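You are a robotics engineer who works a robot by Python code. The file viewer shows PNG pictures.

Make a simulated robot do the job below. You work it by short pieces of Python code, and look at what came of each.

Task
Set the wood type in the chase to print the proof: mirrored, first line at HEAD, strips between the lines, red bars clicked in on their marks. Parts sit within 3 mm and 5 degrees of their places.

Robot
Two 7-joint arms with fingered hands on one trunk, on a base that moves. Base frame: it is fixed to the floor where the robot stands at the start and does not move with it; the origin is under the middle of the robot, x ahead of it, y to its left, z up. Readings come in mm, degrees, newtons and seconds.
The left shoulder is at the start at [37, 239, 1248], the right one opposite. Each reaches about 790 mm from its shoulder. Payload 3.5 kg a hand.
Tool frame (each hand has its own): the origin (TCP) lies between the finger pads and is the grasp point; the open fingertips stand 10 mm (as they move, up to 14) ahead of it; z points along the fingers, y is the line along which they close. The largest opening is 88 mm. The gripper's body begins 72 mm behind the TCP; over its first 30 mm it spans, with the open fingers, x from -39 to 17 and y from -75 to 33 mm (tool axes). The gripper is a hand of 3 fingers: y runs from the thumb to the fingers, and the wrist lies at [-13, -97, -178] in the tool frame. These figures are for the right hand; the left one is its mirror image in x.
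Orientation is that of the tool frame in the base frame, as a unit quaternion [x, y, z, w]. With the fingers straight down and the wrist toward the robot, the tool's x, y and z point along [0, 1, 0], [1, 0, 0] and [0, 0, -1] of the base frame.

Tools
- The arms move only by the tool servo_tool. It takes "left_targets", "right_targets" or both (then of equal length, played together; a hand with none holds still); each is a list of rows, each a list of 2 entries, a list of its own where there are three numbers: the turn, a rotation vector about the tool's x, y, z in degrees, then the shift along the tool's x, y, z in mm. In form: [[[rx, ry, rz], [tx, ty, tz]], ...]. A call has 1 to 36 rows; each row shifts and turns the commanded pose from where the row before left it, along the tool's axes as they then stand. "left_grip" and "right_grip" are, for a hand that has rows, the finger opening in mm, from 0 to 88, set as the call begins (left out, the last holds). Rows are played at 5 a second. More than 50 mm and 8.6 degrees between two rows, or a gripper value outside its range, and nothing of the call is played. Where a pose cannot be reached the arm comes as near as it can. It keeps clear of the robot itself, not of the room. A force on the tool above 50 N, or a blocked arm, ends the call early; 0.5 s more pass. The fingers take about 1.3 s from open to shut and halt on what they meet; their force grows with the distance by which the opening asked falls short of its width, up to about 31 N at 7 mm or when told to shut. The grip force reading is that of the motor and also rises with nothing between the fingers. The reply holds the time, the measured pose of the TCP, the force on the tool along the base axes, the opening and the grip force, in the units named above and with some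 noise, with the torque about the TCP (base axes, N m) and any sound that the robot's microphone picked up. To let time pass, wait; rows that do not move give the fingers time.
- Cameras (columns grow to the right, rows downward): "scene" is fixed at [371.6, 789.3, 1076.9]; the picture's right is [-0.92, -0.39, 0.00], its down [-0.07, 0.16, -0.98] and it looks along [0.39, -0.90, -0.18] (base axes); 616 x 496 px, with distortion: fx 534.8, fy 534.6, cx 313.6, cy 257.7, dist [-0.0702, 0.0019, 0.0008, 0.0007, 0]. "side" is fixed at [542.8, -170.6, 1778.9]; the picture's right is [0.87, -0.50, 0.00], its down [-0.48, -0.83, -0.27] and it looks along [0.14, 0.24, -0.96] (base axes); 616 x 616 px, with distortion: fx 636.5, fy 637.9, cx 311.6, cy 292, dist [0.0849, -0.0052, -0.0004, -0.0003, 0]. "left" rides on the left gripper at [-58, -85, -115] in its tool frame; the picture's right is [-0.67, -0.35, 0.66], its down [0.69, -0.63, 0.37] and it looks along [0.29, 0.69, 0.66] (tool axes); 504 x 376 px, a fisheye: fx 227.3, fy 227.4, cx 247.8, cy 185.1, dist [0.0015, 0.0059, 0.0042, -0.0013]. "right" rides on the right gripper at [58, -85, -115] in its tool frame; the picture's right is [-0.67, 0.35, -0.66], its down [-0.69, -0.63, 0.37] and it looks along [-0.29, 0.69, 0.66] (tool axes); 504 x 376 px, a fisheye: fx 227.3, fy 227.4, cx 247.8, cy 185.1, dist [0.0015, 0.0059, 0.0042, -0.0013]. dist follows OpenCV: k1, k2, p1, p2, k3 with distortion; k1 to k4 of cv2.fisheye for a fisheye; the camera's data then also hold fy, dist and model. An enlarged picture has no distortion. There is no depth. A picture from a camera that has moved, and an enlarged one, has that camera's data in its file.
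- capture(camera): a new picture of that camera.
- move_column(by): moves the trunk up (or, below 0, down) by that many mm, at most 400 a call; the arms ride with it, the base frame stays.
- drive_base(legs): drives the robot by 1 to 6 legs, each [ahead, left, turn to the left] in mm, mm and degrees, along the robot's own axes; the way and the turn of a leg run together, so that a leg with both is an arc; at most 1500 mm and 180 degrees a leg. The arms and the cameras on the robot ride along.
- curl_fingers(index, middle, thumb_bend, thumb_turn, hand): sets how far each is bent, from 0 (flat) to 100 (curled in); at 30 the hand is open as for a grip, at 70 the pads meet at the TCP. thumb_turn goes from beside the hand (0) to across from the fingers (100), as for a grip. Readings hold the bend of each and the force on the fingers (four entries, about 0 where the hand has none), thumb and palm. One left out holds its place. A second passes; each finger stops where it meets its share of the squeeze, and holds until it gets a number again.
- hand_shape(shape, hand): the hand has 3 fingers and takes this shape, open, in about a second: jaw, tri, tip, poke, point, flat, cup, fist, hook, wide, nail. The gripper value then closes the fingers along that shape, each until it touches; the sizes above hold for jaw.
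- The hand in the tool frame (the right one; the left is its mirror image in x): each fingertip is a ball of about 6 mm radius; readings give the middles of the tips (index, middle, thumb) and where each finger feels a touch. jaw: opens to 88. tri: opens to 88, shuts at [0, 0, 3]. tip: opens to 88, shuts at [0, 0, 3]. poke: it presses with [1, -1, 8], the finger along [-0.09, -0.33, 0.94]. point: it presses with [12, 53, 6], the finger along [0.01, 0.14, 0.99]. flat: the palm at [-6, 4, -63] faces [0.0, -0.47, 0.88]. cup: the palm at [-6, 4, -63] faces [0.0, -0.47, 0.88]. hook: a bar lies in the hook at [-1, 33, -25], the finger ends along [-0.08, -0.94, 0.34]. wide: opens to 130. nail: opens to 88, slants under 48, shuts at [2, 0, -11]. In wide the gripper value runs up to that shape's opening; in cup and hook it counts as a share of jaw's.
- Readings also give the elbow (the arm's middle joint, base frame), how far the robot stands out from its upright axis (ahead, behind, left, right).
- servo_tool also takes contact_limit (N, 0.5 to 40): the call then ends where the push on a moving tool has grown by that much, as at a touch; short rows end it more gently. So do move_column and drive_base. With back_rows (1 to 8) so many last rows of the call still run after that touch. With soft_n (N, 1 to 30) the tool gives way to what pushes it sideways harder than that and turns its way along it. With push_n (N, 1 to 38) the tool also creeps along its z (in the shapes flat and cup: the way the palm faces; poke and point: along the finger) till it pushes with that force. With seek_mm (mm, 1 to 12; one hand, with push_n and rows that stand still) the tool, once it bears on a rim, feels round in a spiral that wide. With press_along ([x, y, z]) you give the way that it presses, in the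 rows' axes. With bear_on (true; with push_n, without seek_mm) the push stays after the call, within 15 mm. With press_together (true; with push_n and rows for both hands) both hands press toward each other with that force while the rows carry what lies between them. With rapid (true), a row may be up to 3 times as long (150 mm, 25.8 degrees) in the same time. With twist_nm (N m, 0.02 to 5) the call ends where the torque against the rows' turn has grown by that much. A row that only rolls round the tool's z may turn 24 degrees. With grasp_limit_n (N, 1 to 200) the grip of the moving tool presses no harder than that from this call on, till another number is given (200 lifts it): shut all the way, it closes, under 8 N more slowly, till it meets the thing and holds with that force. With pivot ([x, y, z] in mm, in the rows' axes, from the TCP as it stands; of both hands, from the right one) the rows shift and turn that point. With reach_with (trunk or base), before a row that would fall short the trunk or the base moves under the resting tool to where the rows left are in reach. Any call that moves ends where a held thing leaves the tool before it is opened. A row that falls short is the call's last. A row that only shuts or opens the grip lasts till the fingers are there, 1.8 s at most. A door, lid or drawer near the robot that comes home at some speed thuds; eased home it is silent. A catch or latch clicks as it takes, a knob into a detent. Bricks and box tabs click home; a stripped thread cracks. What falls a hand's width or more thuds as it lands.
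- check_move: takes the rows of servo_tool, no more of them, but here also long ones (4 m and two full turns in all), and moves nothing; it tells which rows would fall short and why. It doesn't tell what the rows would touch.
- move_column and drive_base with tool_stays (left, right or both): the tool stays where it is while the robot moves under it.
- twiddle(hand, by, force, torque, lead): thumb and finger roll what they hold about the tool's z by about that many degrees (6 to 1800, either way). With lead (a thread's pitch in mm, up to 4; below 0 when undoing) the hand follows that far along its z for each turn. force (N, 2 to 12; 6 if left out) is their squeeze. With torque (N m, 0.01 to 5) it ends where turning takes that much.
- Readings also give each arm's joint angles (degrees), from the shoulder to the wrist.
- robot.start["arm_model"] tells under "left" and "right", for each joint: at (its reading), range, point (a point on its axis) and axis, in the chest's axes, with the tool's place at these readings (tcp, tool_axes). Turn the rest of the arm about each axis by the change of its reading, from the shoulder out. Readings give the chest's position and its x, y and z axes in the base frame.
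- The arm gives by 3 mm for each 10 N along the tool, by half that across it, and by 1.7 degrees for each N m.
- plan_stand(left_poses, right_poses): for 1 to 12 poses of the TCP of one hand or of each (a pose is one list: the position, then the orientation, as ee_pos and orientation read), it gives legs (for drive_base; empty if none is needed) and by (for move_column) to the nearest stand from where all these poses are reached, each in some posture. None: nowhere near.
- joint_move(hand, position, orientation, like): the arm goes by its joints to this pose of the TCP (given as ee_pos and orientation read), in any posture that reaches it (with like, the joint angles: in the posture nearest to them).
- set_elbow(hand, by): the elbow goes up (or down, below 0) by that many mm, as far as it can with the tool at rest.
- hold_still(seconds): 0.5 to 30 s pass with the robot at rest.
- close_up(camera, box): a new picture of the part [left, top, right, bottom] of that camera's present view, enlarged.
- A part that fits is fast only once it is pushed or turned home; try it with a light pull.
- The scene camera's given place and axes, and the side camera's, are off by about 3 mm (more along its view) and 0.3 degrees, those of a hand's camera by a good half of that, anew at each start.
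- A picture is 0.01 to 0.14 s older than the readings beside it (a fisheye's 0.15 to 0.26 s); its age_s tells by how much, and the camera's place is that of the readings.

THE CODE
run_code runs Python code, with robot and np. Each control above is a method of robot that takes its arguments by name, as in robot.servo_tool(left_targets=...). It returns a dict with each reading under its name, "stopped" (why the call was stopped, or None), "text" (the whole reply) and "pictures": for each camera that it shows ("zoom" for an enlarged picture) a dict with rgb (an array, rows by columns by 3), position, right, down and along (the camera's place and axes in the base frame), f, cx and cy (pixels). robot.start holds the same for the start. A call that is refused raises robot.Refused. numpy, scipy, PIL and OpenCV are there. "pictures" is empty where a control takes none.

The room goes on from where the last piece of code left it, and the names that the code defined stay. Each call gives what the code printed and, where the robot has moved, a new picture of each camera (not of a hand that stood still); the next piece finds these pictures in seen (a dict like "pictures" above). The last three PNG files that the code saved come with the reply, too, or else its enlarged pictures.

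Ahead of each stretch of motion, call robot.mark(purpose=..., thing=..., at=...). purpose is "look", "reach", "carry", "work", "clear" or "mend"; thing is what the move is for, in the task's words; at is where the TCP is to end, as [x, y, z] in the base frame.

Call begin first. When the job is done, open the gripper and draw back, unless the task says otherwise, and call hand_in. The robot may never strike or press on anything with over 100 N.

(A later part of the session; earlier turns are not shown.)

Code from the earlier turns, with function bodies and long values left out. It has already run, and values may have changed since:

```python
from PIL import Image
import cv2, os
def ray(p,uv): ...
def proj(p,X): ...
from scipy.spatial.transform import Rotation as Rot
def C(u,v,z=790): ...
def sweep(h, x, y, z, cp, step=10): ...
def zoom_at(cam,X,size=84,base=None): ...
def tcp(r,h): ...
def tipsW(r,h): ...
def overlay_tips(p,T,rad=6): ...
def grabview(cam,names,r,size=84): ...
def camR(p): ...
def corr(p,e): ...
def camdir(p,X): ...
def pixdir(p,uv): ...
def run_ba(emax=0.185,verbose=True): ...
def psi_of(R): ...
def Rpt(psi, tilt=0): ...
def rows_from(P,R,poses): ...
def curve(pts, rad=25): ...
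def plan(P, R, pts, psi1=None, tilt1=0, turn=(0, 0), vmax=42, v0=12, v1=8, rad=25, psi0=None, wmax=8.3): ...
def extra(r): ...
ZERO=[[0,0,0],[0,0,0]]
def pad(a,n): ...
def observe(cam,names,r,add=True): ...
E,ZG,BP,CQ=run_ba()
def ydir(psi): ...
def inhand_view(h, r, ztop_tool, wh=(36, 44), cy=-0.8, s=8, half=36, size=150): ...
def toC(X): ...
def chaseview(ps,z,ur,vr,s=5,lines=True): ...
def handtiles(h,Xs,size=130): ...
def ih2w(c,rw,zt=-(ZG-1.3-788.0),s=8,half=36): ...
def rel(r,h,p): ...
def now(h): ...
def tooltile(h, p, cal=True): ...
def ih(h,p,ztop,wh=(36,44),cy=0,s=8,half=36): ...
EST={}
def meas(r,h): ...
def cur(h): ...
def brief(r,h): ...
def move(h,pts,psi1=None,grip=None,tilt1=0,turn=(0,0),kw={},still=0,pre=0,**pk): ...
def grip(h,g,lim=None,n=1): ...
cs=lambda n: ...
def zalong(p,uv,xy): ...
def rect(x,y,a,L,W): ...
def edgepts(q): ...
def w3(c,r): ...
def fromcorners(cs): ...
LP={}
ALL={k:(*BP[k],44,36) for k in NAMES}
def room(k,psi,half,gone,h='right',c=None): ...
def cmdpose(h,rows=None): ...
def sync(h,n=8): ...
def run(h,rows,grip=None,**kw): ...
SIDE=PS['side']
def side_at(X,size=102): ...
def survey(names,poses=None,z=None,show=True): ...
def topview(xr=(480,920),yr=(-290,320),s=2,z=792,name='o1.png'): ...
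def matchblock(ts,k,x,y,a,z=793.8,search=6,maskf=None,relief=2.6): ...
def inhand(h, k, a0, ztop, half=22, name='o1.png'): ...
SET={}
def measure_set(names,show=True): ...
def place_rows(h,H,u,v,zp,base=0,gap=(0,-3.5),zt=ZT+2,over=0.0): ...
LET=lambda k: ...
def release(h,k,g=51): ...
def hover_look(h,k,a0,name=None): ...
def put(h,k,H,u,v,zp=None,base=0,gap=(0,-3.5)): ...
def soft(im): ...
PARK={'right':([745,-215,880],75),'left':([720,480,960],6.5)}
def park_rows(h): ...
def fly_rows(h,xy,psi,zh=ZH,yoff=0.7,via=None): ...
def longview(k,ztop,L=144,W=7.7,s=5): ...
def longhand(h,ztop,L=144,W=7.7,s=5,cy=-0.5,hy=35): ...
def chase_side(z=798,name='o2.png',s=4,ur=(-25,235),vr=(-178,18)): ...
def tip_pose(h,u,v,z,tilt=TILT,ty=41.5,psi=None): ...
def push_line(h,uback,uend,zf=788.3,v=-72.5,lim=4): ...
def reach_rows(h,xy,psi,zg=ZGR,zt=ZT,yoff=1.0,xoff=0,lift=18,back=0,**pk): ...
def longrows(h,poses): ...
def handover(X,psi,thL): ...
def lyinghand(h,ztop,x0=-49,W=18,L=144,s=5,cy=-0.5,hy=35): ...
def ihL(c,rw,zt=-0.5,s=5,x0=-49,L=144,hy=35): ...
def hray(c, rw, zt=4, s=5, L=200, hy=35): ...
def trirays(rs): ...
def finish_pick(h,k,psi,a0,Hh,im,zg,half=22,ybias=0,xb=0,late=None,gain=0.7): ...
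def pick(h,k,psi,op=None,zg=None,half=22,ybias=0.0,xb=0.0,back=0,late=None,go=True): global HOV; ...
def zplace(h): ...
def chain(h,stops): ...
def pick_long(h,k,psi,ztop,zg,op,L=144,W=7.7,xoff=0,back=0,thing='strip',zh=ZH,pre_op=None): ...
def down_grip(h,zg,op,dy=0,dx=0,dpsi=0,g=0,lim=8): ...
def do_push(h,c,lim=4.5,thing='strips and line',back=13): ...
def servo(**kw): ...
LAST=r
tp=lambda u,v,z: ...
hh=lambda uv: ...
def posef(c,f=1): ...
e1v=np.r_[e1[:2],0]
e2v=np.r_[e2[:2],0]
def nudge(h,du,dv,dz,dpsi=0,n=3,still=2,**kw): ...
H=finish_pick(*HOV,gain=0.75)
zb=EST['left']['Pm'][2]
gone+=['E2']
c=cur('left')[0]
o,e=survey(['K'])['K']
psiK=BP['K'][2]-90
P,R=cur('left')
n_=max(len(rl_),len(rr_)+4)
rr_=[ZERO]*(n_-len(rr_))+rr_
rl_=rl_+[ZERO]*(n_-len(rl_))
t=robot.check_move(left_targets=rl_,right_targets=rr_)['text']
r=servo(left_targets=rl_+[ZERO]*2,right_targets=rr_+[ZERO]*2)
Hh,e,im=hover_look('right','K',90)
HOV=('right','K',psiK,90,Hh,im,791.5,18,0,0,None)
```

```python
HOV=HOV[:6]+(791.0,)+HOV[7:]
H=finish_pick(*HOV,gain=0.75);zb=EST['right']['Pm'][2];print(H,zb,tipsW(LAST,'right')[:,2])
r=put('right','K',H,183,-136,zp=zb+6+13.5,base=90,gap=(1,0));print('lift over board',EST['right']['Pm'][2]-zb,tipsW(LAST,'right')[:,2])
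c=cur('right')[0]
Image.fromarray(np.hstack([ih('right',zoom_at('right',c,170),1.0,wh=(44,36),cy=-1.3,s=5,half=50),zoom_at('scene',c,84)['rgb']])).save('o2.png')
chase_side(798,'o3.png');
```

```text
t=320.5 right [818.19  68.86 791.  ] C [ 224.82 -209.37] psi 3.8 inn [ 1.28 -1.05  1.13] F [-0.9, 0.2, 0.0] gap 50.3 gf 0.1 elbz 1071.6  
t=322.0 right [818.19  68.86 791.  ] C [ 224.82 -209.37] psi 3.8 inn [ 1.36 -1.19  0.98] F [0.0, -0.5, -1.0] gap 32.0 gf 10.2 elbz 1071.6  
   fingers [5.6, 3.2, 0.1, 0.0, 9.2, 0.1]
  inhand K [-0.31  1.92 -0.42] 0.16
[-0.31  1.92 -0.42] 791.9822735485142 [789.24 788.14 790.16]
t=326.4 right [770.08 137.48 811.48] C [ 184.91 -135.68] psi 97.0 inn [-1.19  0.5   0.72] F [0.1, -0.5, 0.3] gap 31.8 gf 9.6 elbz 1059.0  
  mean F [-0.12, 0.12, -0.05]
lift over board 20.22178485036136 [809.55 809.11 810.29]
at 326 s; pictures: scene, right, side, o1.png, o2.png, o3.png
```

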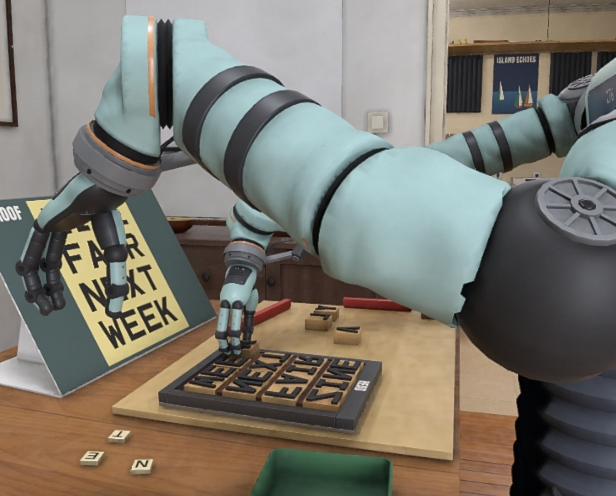

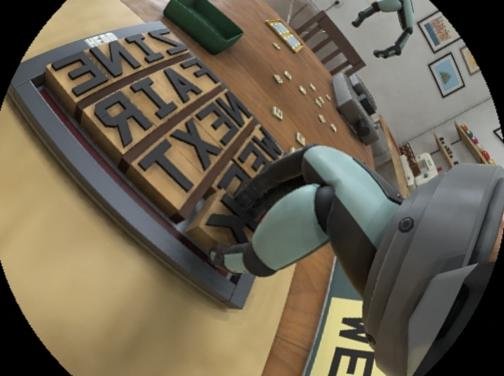

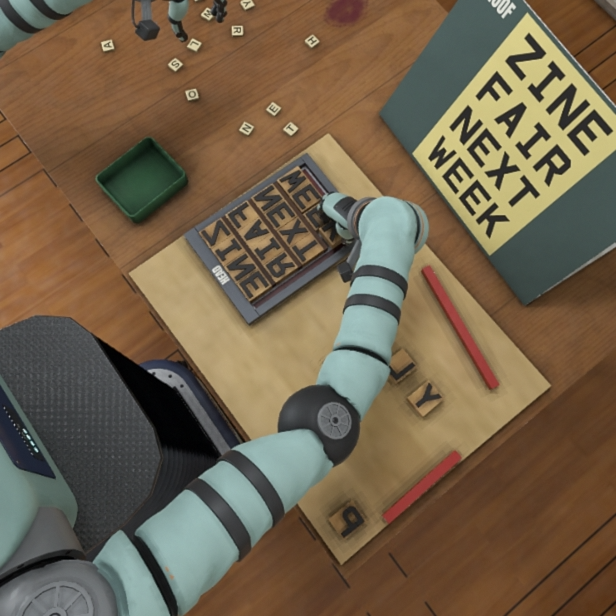

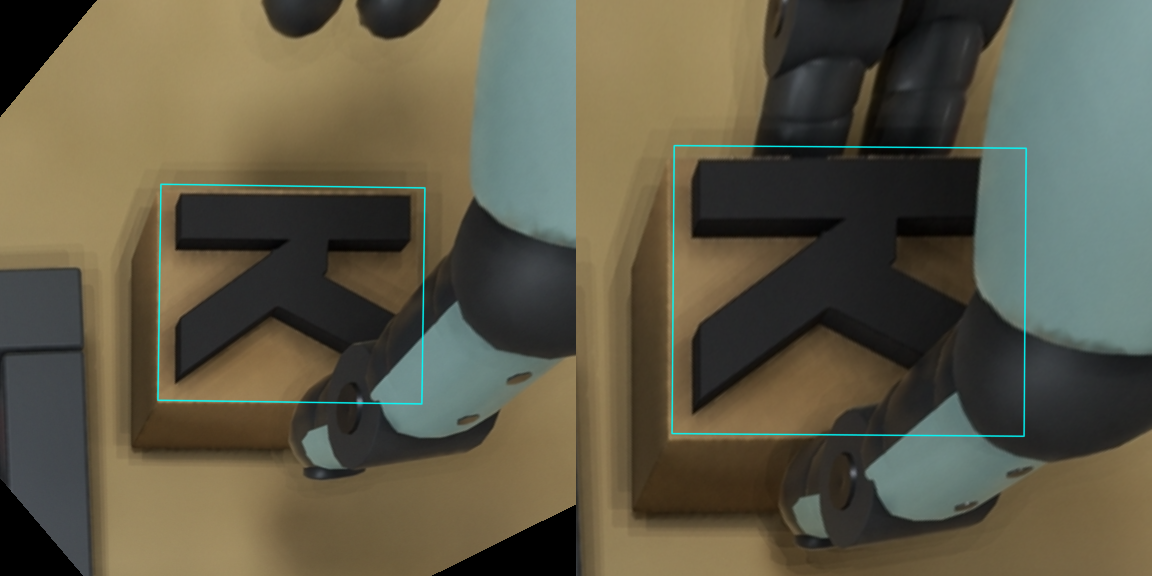

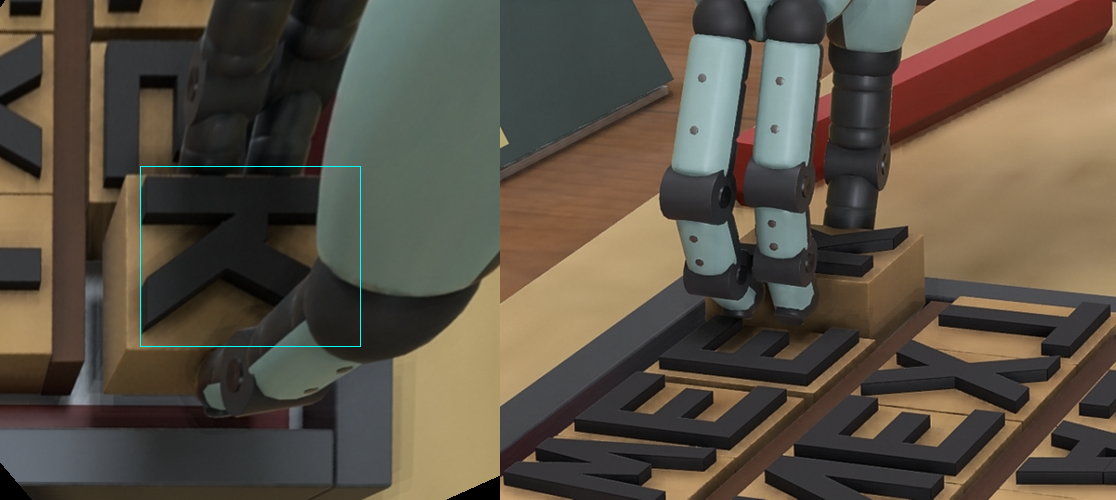

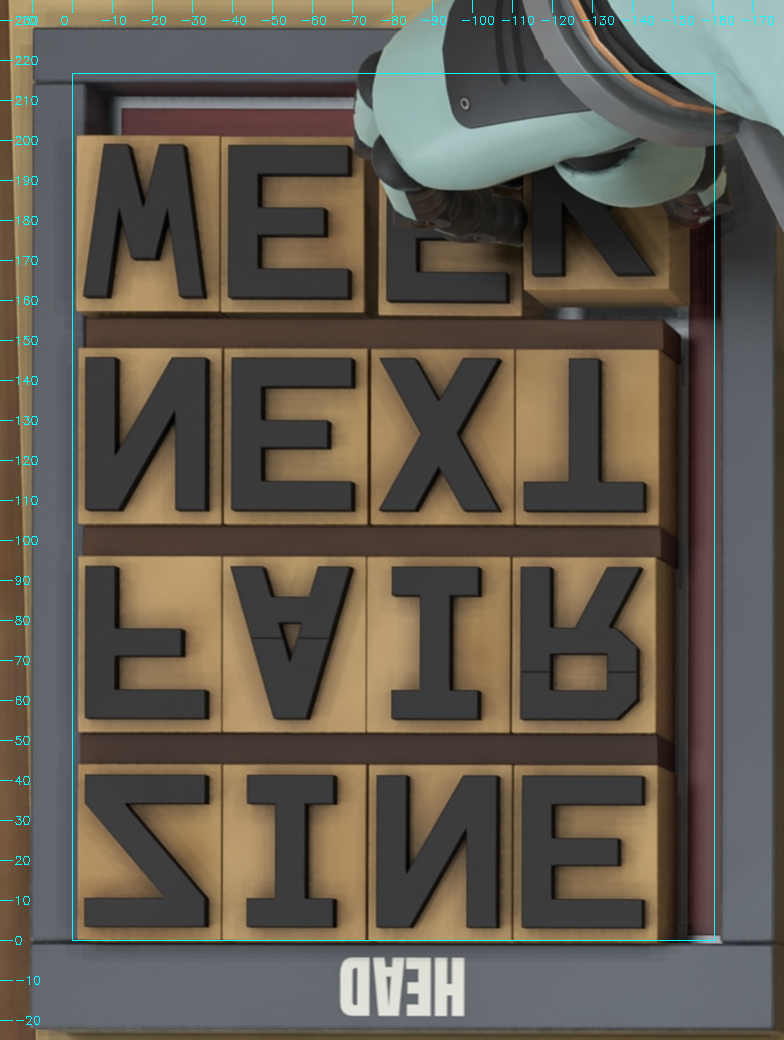

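```python
robot.mark(purpose='carry',thing='type block K',at=C(182,-128,810).round().tolist())
r=nudge('right',-3.0,7.8,-0.9,0,n=4)
c=cur('right')[0]
Image.fromarray(np.hstack([ih('right',zoom_at('right',c,170),1.0,wh=(44,36),cy=-1.3,s=5,half=50),zoom_at('scene',c,84)['rgb']])).save('o2.png')
chase_side(798,'o3.png');
```

```text
t=327.7 right [766.2  144.88 810.58] C [ 181.91 -127.88] psi 97.0 inn [ 0.87 -0.86  1.16] F [-0.1, -1.4, 0.4] gap 31.8 gf 10.0 elbz 1058.4  
  mean F [0.47, -0.92, 1.3]
at 328 s; pictures: scene, right, side, o2.png, o3.png
```

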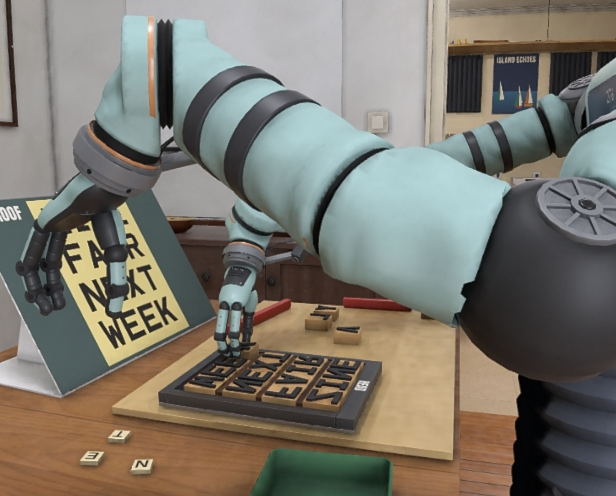

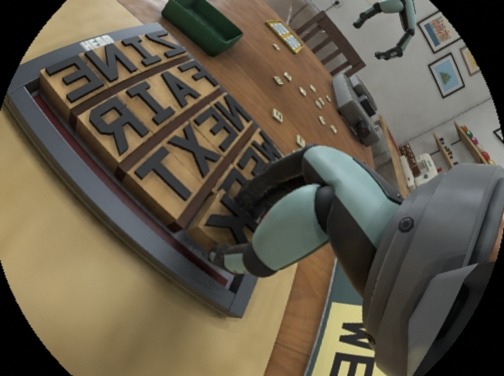

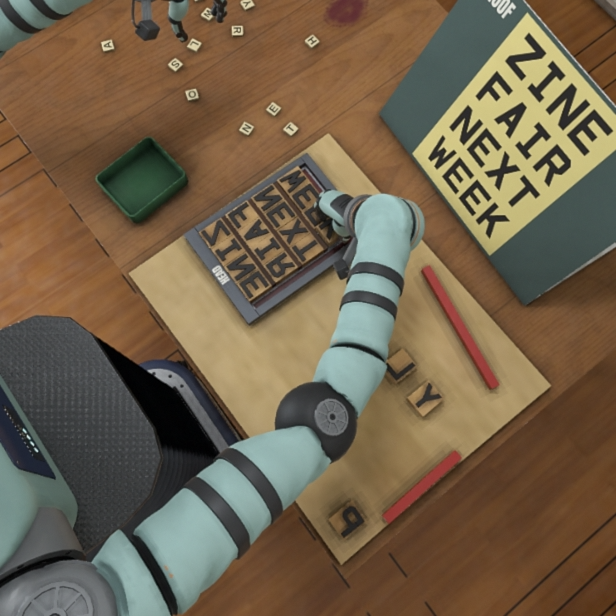

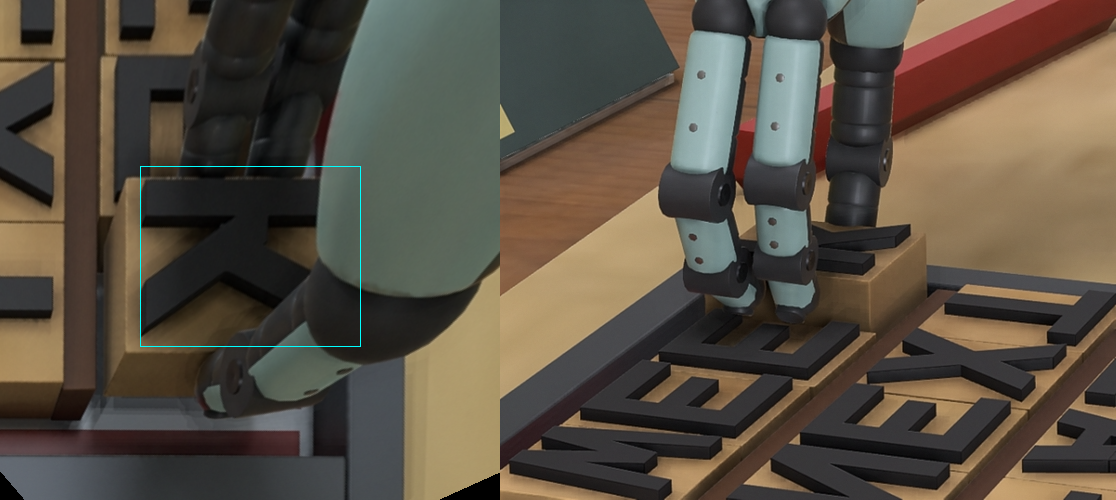

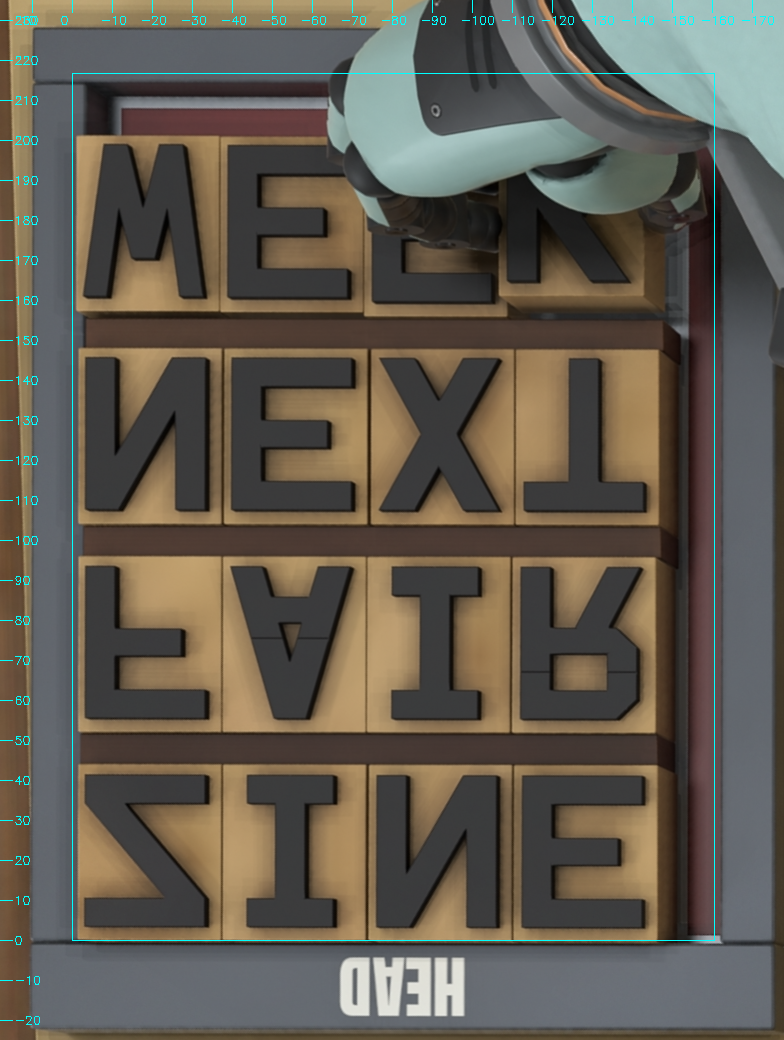

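```python
r=nudge('right',-1.5,0,0.4,0,n=1,still=0)
r=release('right','type block K',42);gone+=['K']
c=cur('right')[0]
Image.fromarray(np.hstack([ih('right',zoom_at('right',c,170),-13.0,wh=(44,36),cy=-1.3,s=5,half=50),zoom_at('scene',c,84)['rgb']])).save('o2.png')
chase_side(798,'o3.png');
print(ALL['barL'],ALL['barS'])
LP['barL']=np.array(ALL['barL'][:3],float);LP['barS']=np.array(ALL['barS'][:3],float)
a_=longview('barL',792,216,13.7,4);b_=longview('barS',792,144,13.7,4)
Image.fromarray(np.vstack([a_,np.pad(b_,((0,0),(0,a_.shape[1]-b_.shape[1]),(0,0)))])).save('o1.png')
```

```text
t=328.3 right [764.71 144.71 810.98] C [ 180.41 -127.88] psi 97.0 inn [ 0.14 -0.1   1.23] F [0.0, 0.3, 0.7] gap 31.8 gf 10.6 elbz 1056.9  
t=329.4 right [764.71 144.71 810.98] C [ 180.41 -127.88] psi 97.0 inn [ 0.14 -0.49  1.44] F [-0.4, -0.9, 1.2] gap 40.7 gf 0.0 elbz 1056.9  
   fingers [0.1, 1.5, 0.0, 0.1, 0.0, 0.1]
(858, -92, 86.7, 216, 14) (676, -265, 8.5, 144, 14)
at 329 s; pictures: scene, right, side, o2.png, o3.png, o1.png
```

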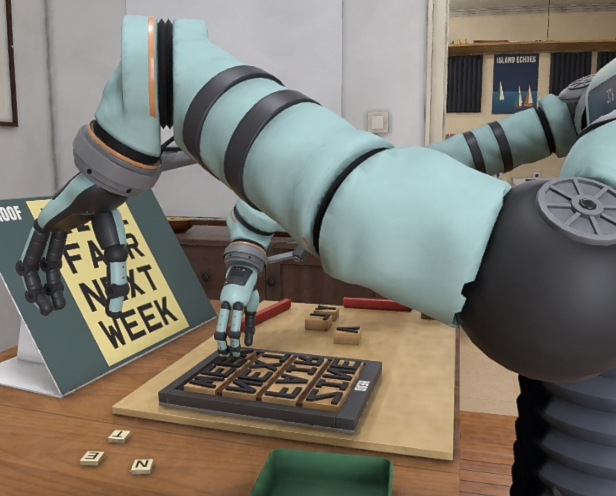

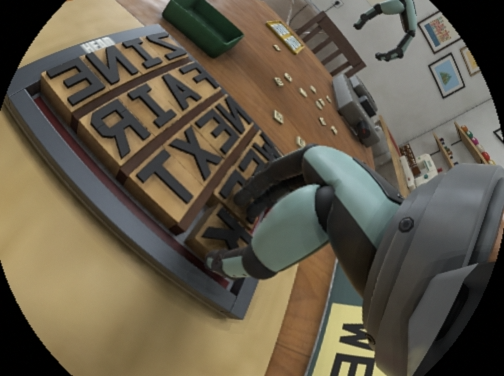

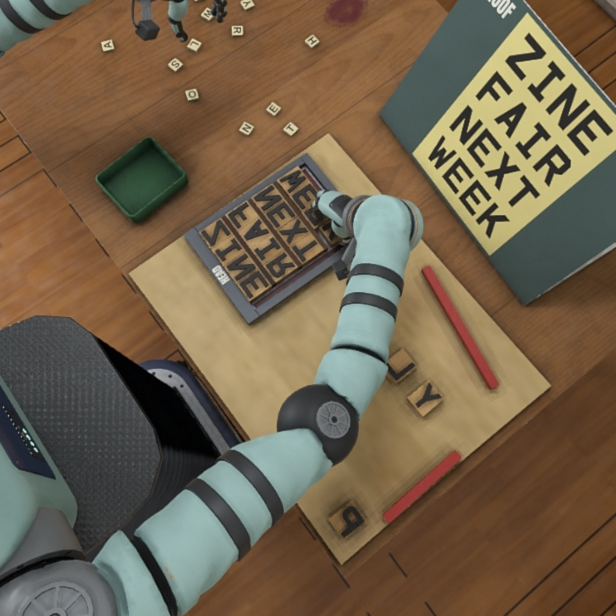

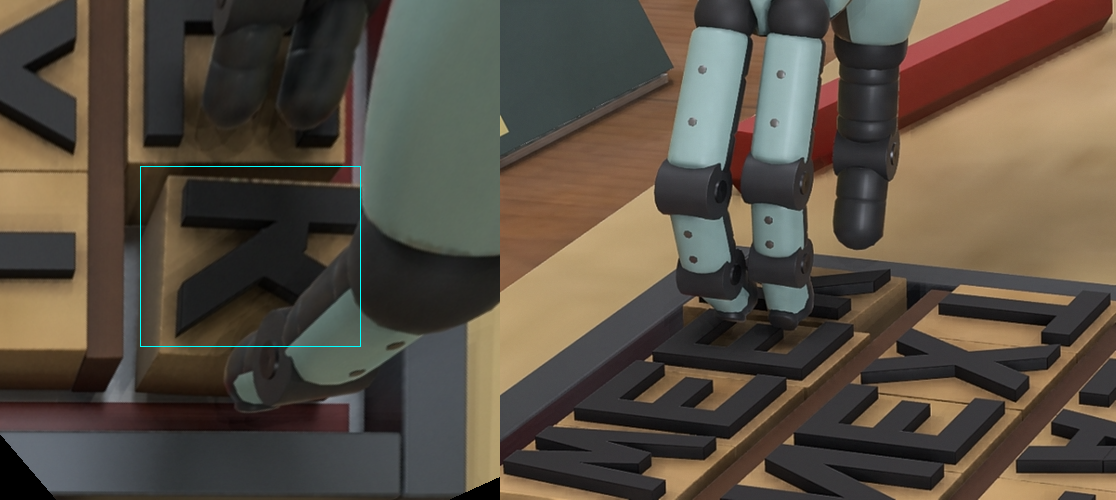

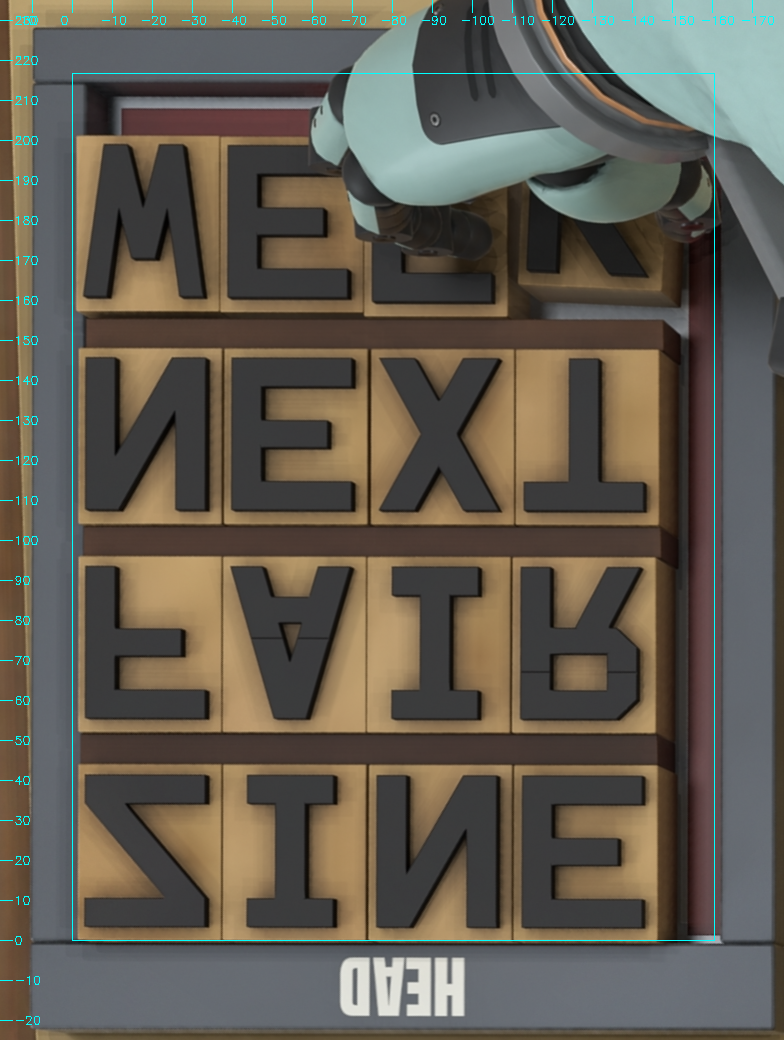

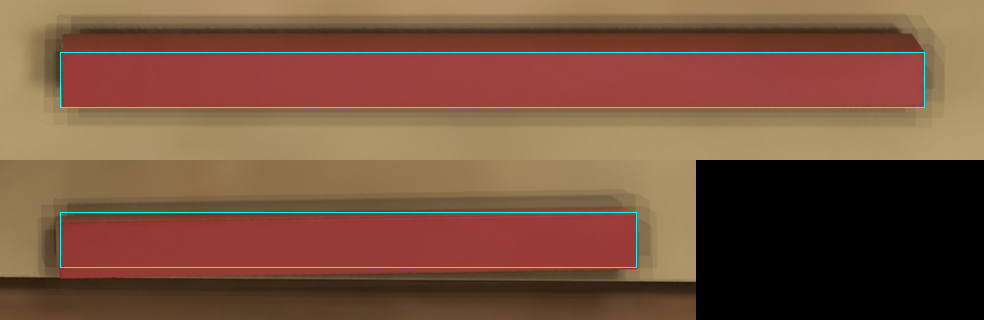

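```python
bl=LP['barL'];ax=np.array([np.cos(np.radians(bl[2])),np.sin(np.radians(bl[2])),0]);XL=np.r_[bl[:2],785]
qa=corr(zoom_at('scene',XL-108*ax,40),E['scene']);qb=side_at(XL-108*ax,40)
bs=LP['barS'];ay=np.array([np.cos(np.radians(bs[2])),np.sin(np.radians(bs[2])),0]);XS=np.r_[bs[:2],785]
qc=corr(zoom_at('scene',XS,84),E['scene']);qd=side_at(XS,102)
Image.fromarray(np.hstack([qa['rgb'],qb['rgb'][:qa['rgb'].shape[0]]])).save('o1.png')
def drawpts(p,pts):
    im=p['rgb'].copy()
    for X_ in pts:
        u_,v_=proj(p,X_)[0];cv2.circle(im,(int(round(u_)),int(round(v_))),2,(0,255,255),-1)
    return im
n_=np.array([-ay[1],ay[0],0])
pts=[XS*[1,1,0]+a_*ay+b_*n_+[0,0,z_] for a_ in(-72,72) for b_ in(6.85,) for z_ in(772.3,782.3,792.3)]
Image.fromarray(np.hstack([drawpts(qc,pts),qd['rgb'][:qc['rgb'].shape[0]]])).save('o2.png')
print(qa['rgb'].shape,qc['rgb'].shape,qd['rgb'].shape)
```

```text
(500, 616, 3) (500, 616, 3) (616, 616, 3)
at 329 s; pictures: o1.png, o2.png
```

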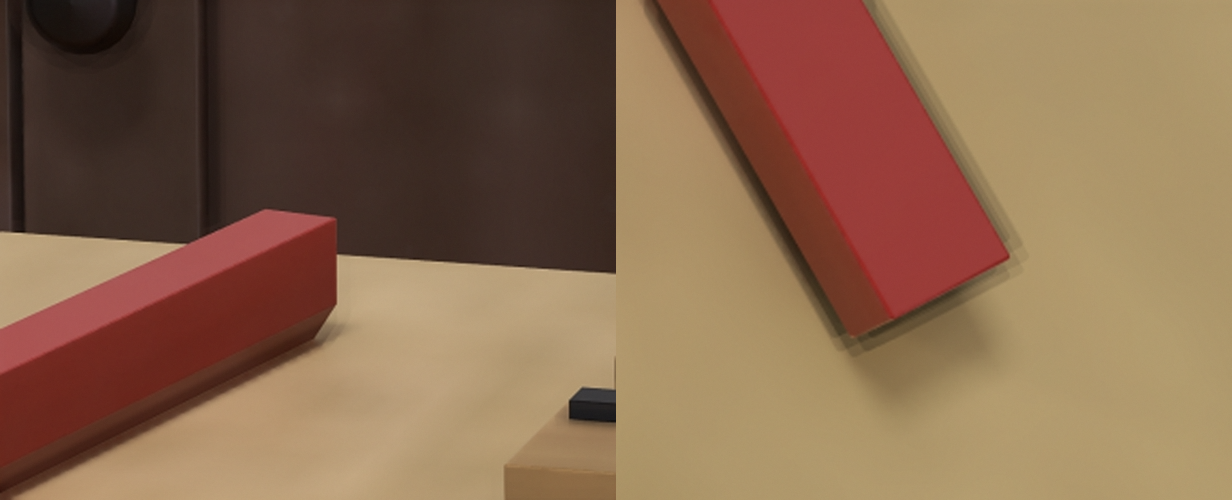

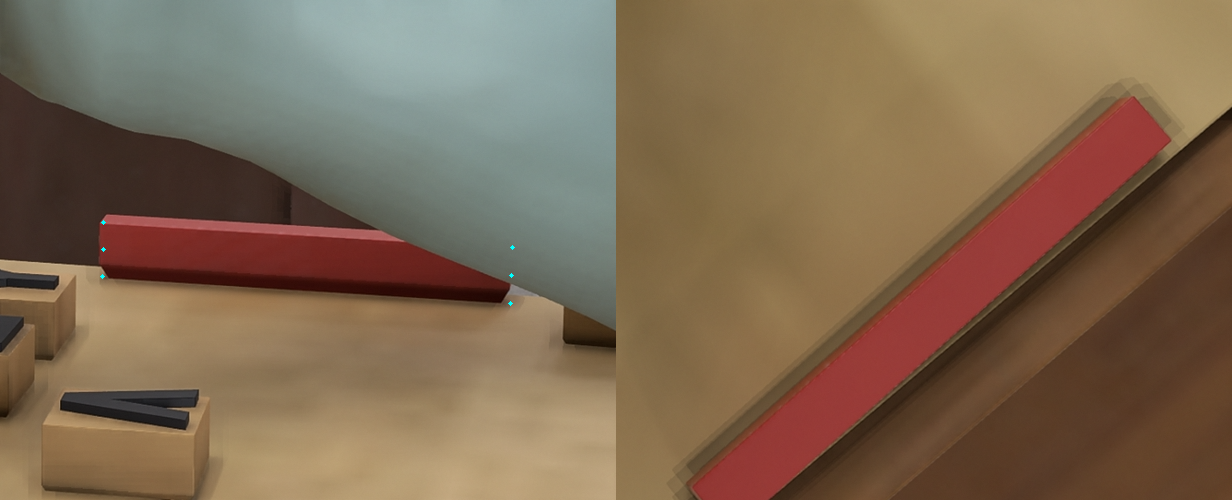

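```python
LP['barS']=np.array([676.2,-266.6,9.45]);ZB=792.3
P,R=cur('right')
t=chain('right',[(P+[0,0,30],97),([676,-266,840],101),([676,-266,791],101),([676,-266,845],101),(C(220,-74,845),9),(C(220,-74,812),9),(C(210,-74,809),9),(C(210,-74,835),9),([858,-92,840],-2),([858,-92,791],-2),([858,-92,845],-2),(C(108,-158,845),98),(C(108,-154,810),98)]);print(t)
assert t.startswith('every')
pick_long('right','barS',99.45+1.5,ZB,792,26,L=144,W=14,thing='short red bar')
SET['K']=np.array([185.7,-129.7,-2.]);SET['E2']=np.array([178,-90.7,0.]);measure_set(['W','E3','E2','K']);chase_side(798,'o3.png');
```

```text
every row is in reach
t=333.7 right [ 676.07 -265.91  816.  ] C [  45.16 -525.59] psi 100.9 inn [1.28 0.92 0.4 ] F [1.5, 0.6, -0.6] gap 41.9 gf 0.0 elbz 1095.6  
  in chase W:[179.5, -18.6, 0.1]/0.18 E3:[179.3, -54.4, -0.1]/0.12 E2:[178.2, -90.5, -0.1]/0.14 K:[185.4, -129.6, -2.6]/0.17
at 334 s; pictures: scene, right, side, o1.png, o3.png
```

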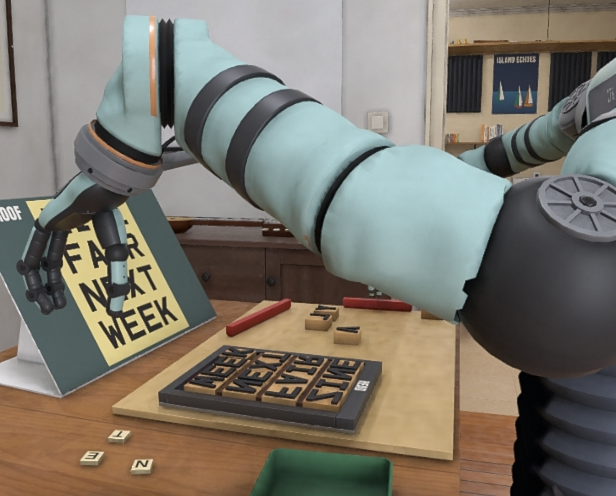

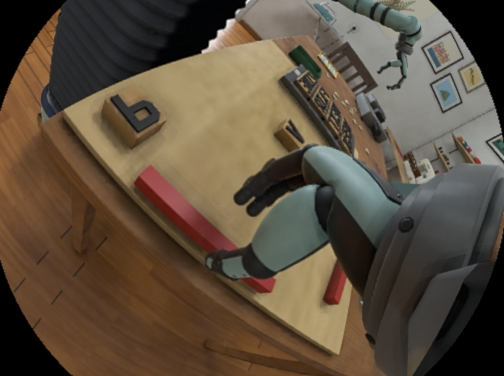

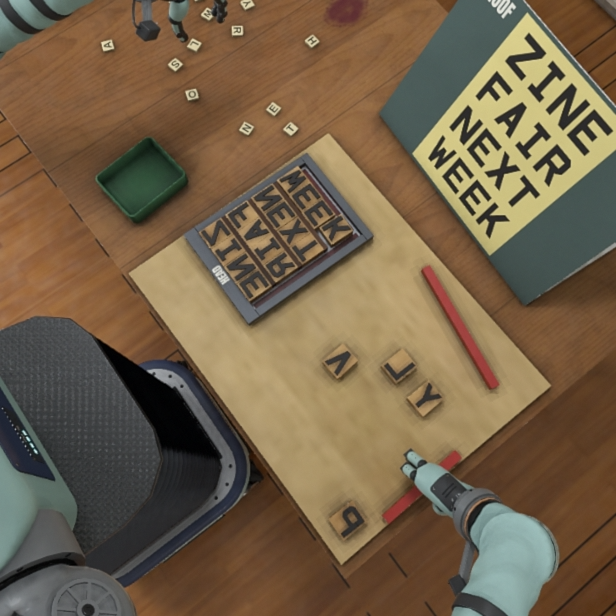

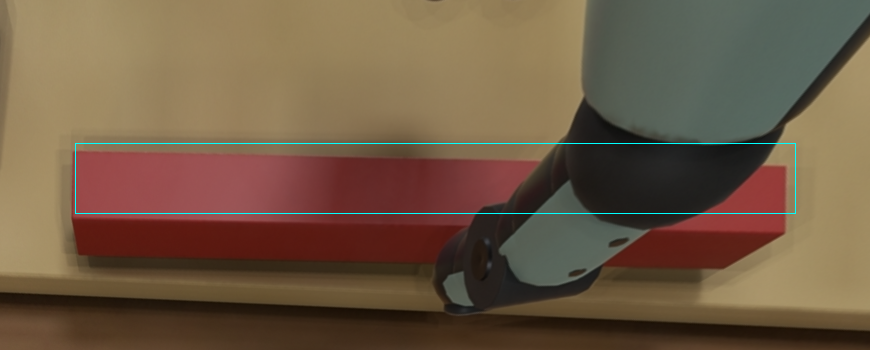

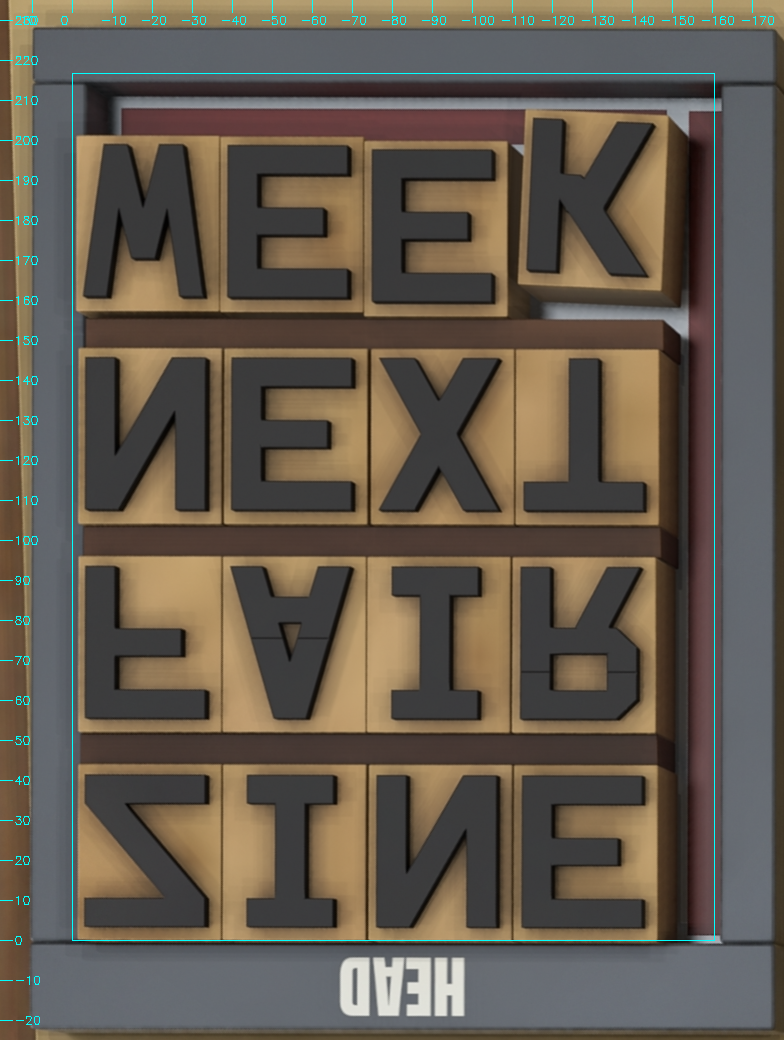

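```python
r=down_grip('right',790.6,26,dy=-1.9,dx=0.5,g=0,lim=9)
zb=EST['right']['Pm'][2]
Image.fromarray(lyinghand('right',ZB-zb,x0=0,W=14,cy=-0.7)).save('o1.png')
Image.fromarray(zoom_at('scene',cur('right')[0],50)['rgb']).save('o2.png')
```

```text
t=334.9 right [ 675.94 -267.87  790.6 ] C [  44.8  -527.52] psi 100.9 inn [0.26 0.28 0.5 ] F [0.0, 0.1, 0.0] gap 25.7 gf 0.0 elbz 1082.3  
t=336.1 right [ 675.94 -267.87  790.6 ] C [  44.8  -527.52] psi 100.9 inn [0.33 0.28 0.14] F [0.7, -0.4, 0.1] gap 10.9 gf 8.6 elbz 1082.3  
   fingers [4.3, 3.4, 0.0, 0.1, 7.7, 0.1]
[[4.2, 10.1, 2.7], [-10.0, 10.3, 3.6], [0.2, -12.7, 2.5]] [ 676.27 -267.59  790.74]
at 336 s; pictures: scene, right, side, o1.png, o2.png
```

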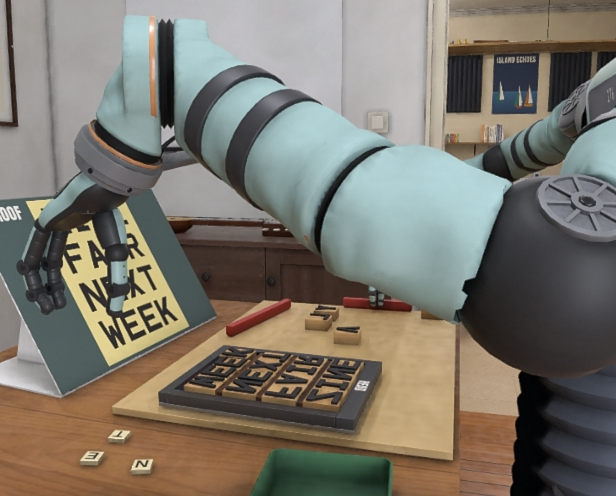

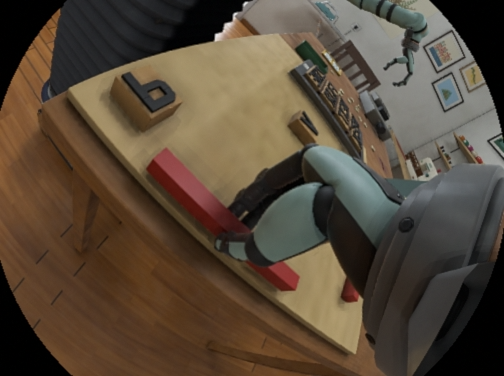

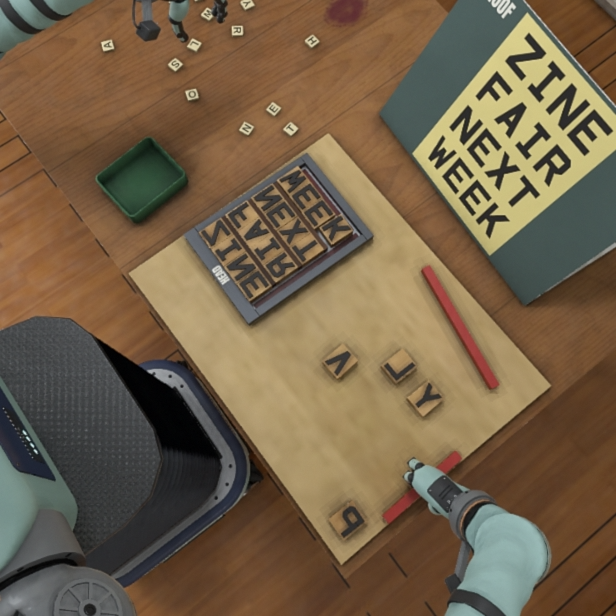

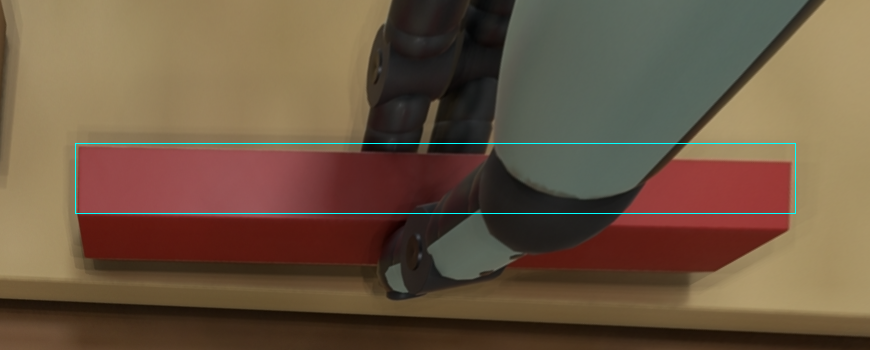

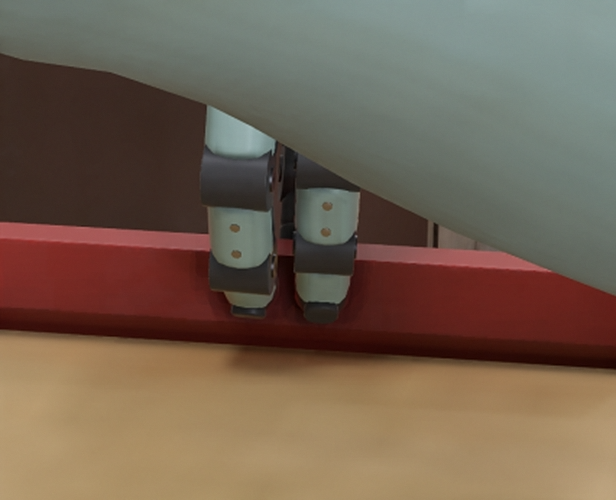

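```python
H=np.array([-1.8,-0.4,-1.2])
rows,c=place_rows('right',H,221,-74,812.3,0,(2,0),zt=846)
t=robot.check_move(right_targets=rows)['text'];assert t.startswith('every'),t
robot.mark(purpose='carry',thing='short red bar',at=C(210,-74,809).round().tolist())
r=run('right',rows+[ZERO]*2);print(r['right_mean force'],EST['right']['Pm'][2]-zb)
Image.fromarray(lyinghand('right',0.4,x0=0,W=14,cy=-1.8)).save('o1.png')
qa=corr(zoom_at('scene',C(212,-50,800),84),E['scene']);Image.fromarray(qa['rgb']).save('o2.png')
chase_side(798,'o3.png',ur=(130,250),s=5);
```

```text
t=341.1 right [800.57 203.53 812.3 ] C [222.79 -73.56] psi 7.8 inn [0.11 0.35 0.97] F [-0.1, -0.1, -0.7] gap 10.3 gf 8.9 elbz 1060.2  
[-0.15, 0.16, -0.81] 22.524579860948734
at 341 s; pictures: scene, right, side, o1.png, o2.png, o3.png
```

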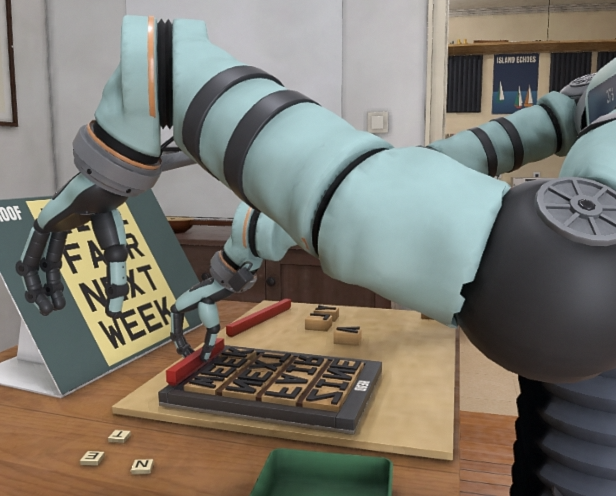

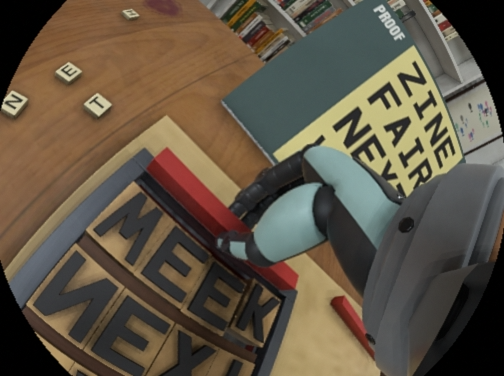

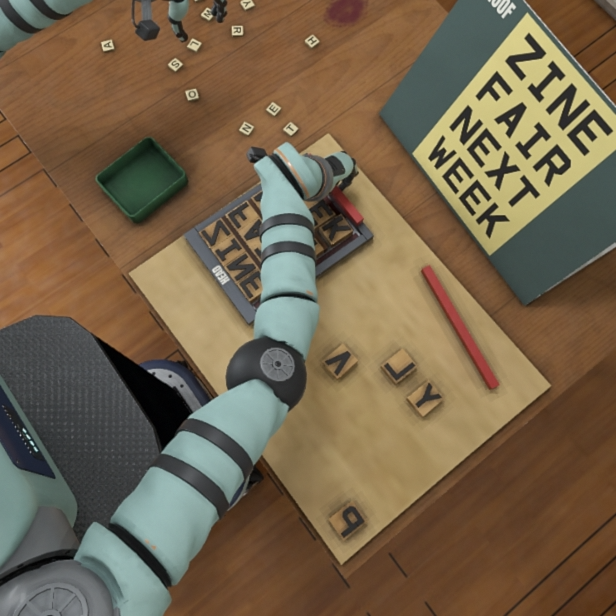

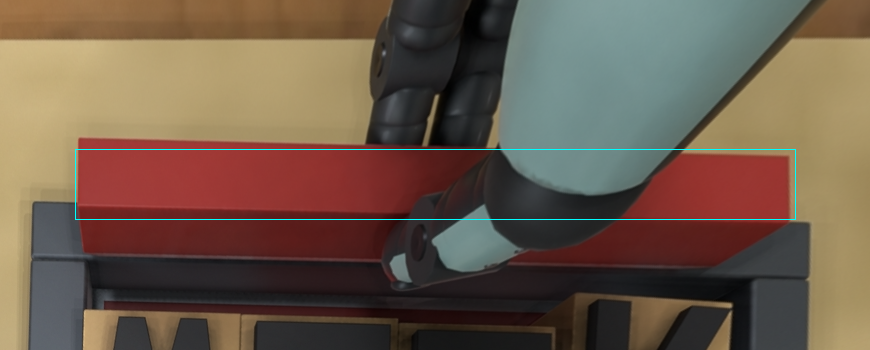

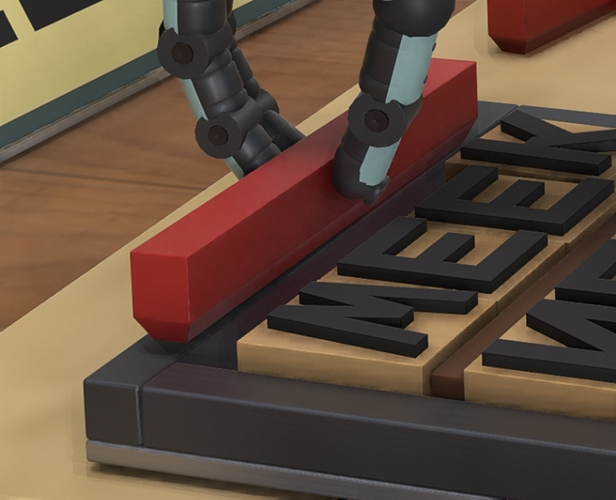

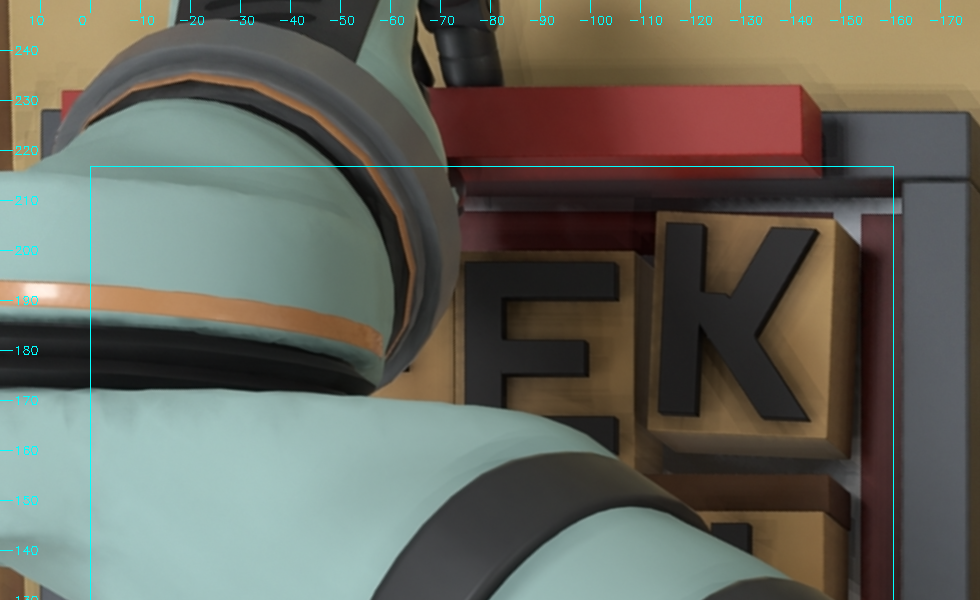

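```python
SC=np.array(corr(SIDE,E['side'])['position'])
def sray(u,v,z=798):
    d=C(u,v,z)-SC;return SC,d/np.linalg.norm(d)
def show(n,rs):
    X_,e_=trirays(rs);print(n,toC(X_).round(1),X_[2].round(1),e_);return X_
show('L foot top',[ray(qa,(131,251)),sray(231.8,5.6)])
show('R head top',[ray(qa,(476,62)),sray(219.3,-142)])
show('R foot top',[ray(qa,(431,59)),sray(232.8,-141.8)])
show('R head low',[ray(qa,(477,113)),sray(215,-146.3)])
# left end corners on the plane v=const
def onv(rs,v):
    o,d=rs;t=(v-toC(o)[1])/(d@e2v);X_=o+t*d;return np.r_[toC(X_),X_[2]].round(1)
for p_ in[(131,251),(188,258),(133,316),(190,323)]:print(p_,onv(ray(qa,p_),-1.5))
for p_ in[(152,338),(176,341)]:print(p_,onv(ray(qa,p_),-4.5))
print('wall inner corner',onv(ray(qa,(157,372)),0), 'W top corner',onv(ray(qa,(237,341)),-0.6))
```

```text
L foot top [226.4  -2. ] 815.9 [0.22, 0.22]
R head top [ 214.9 -146.1] 813.1 [0.19, 0.19]
R foot top [ 228. -146.] 812.8 [0.11, 0.11]
R head low [ 215.1 -146.4] 799.1 [0.39, 0.39]
(131, 251) [226.3  -1.5 816.2]
(188, 258) [212.4  -1.5 816.2]
(133, 316) [226.6  -1.5 801.3]
(190, 323) [212.7  -1.5 801.4]
(152, 338) [224.2  -4.5 795.3]
(176, 341) [218.2  -4.5 795.3]
wall inner corner [220.5  -0.  789.8] W top corner [200.9  -0.6 799.1]
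at 341 s; pictures: none, as the robot has not moved
```

```python
P,R=cur('right')
Dv=np.radians(-0.85)*np.array([0,0,1.])+np.radians(-1.0)*e1v
def ps_(du,dz,f=1,dv=0.3): return (P+du*e1v+dv*e2v+[0,0,dz],Rot.from_rotvec(Dv*f).as_matrix()@R)
poses=[ps_(-2,-0.2,0.7),ps_(-4.5,-0.6),ps_(-7,-0.7),ps_(-9.2,-0.8),ps_(-11.2,-1.6),ps_(-12.6,-2.6),ps_(-13.2,-3.0)]
robot.mark(purpose='work',thing='short red bar',at=poses[-1][0].round().tolist())
r=run('right',rows_from(P,R,poses)+[ZERO]*2,contact_limit=4);print(r.get('right_mean force'),EST['right']['Pm'][2]-zb,r['right_finger forces'])
Image.fromarray(lyinghand('right',0.4,x0=0,W=14,cy=-1.8)).save('o1.png')
qa=corr(zoom_at('scene',C(205,-50,800),84),E['scene']);Image.fromarray(qa['rgb']).save('o2.png')
chase_side(798,'o3.png',ur=(130,250),s=5);
```

```text
sync right [ 0.84  0.11 -1.09] [-0.15  0.17  0.08] rms 0.23
t=343.3 right [788.6  201.87 810.81] C [210.71 -73.84] psi 7.0 inn [-0.84 -0.11  1.09] F [0.0, -0.5, -1.1] gap 10.4 gf 9.0 elbz 1053.9 STOP stopped in row 8 (right hand): the force on the tool changed by as much as was asked; the commanded pose now lies on the row's line, as far along as the tool got 
None 21.160930003027943 [4.7, 3.9, 0.1, 0.0, 8.9, 0.1]
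at 343 s; pictures: scene, right, side, o1.png, o2.png, o3.png
```

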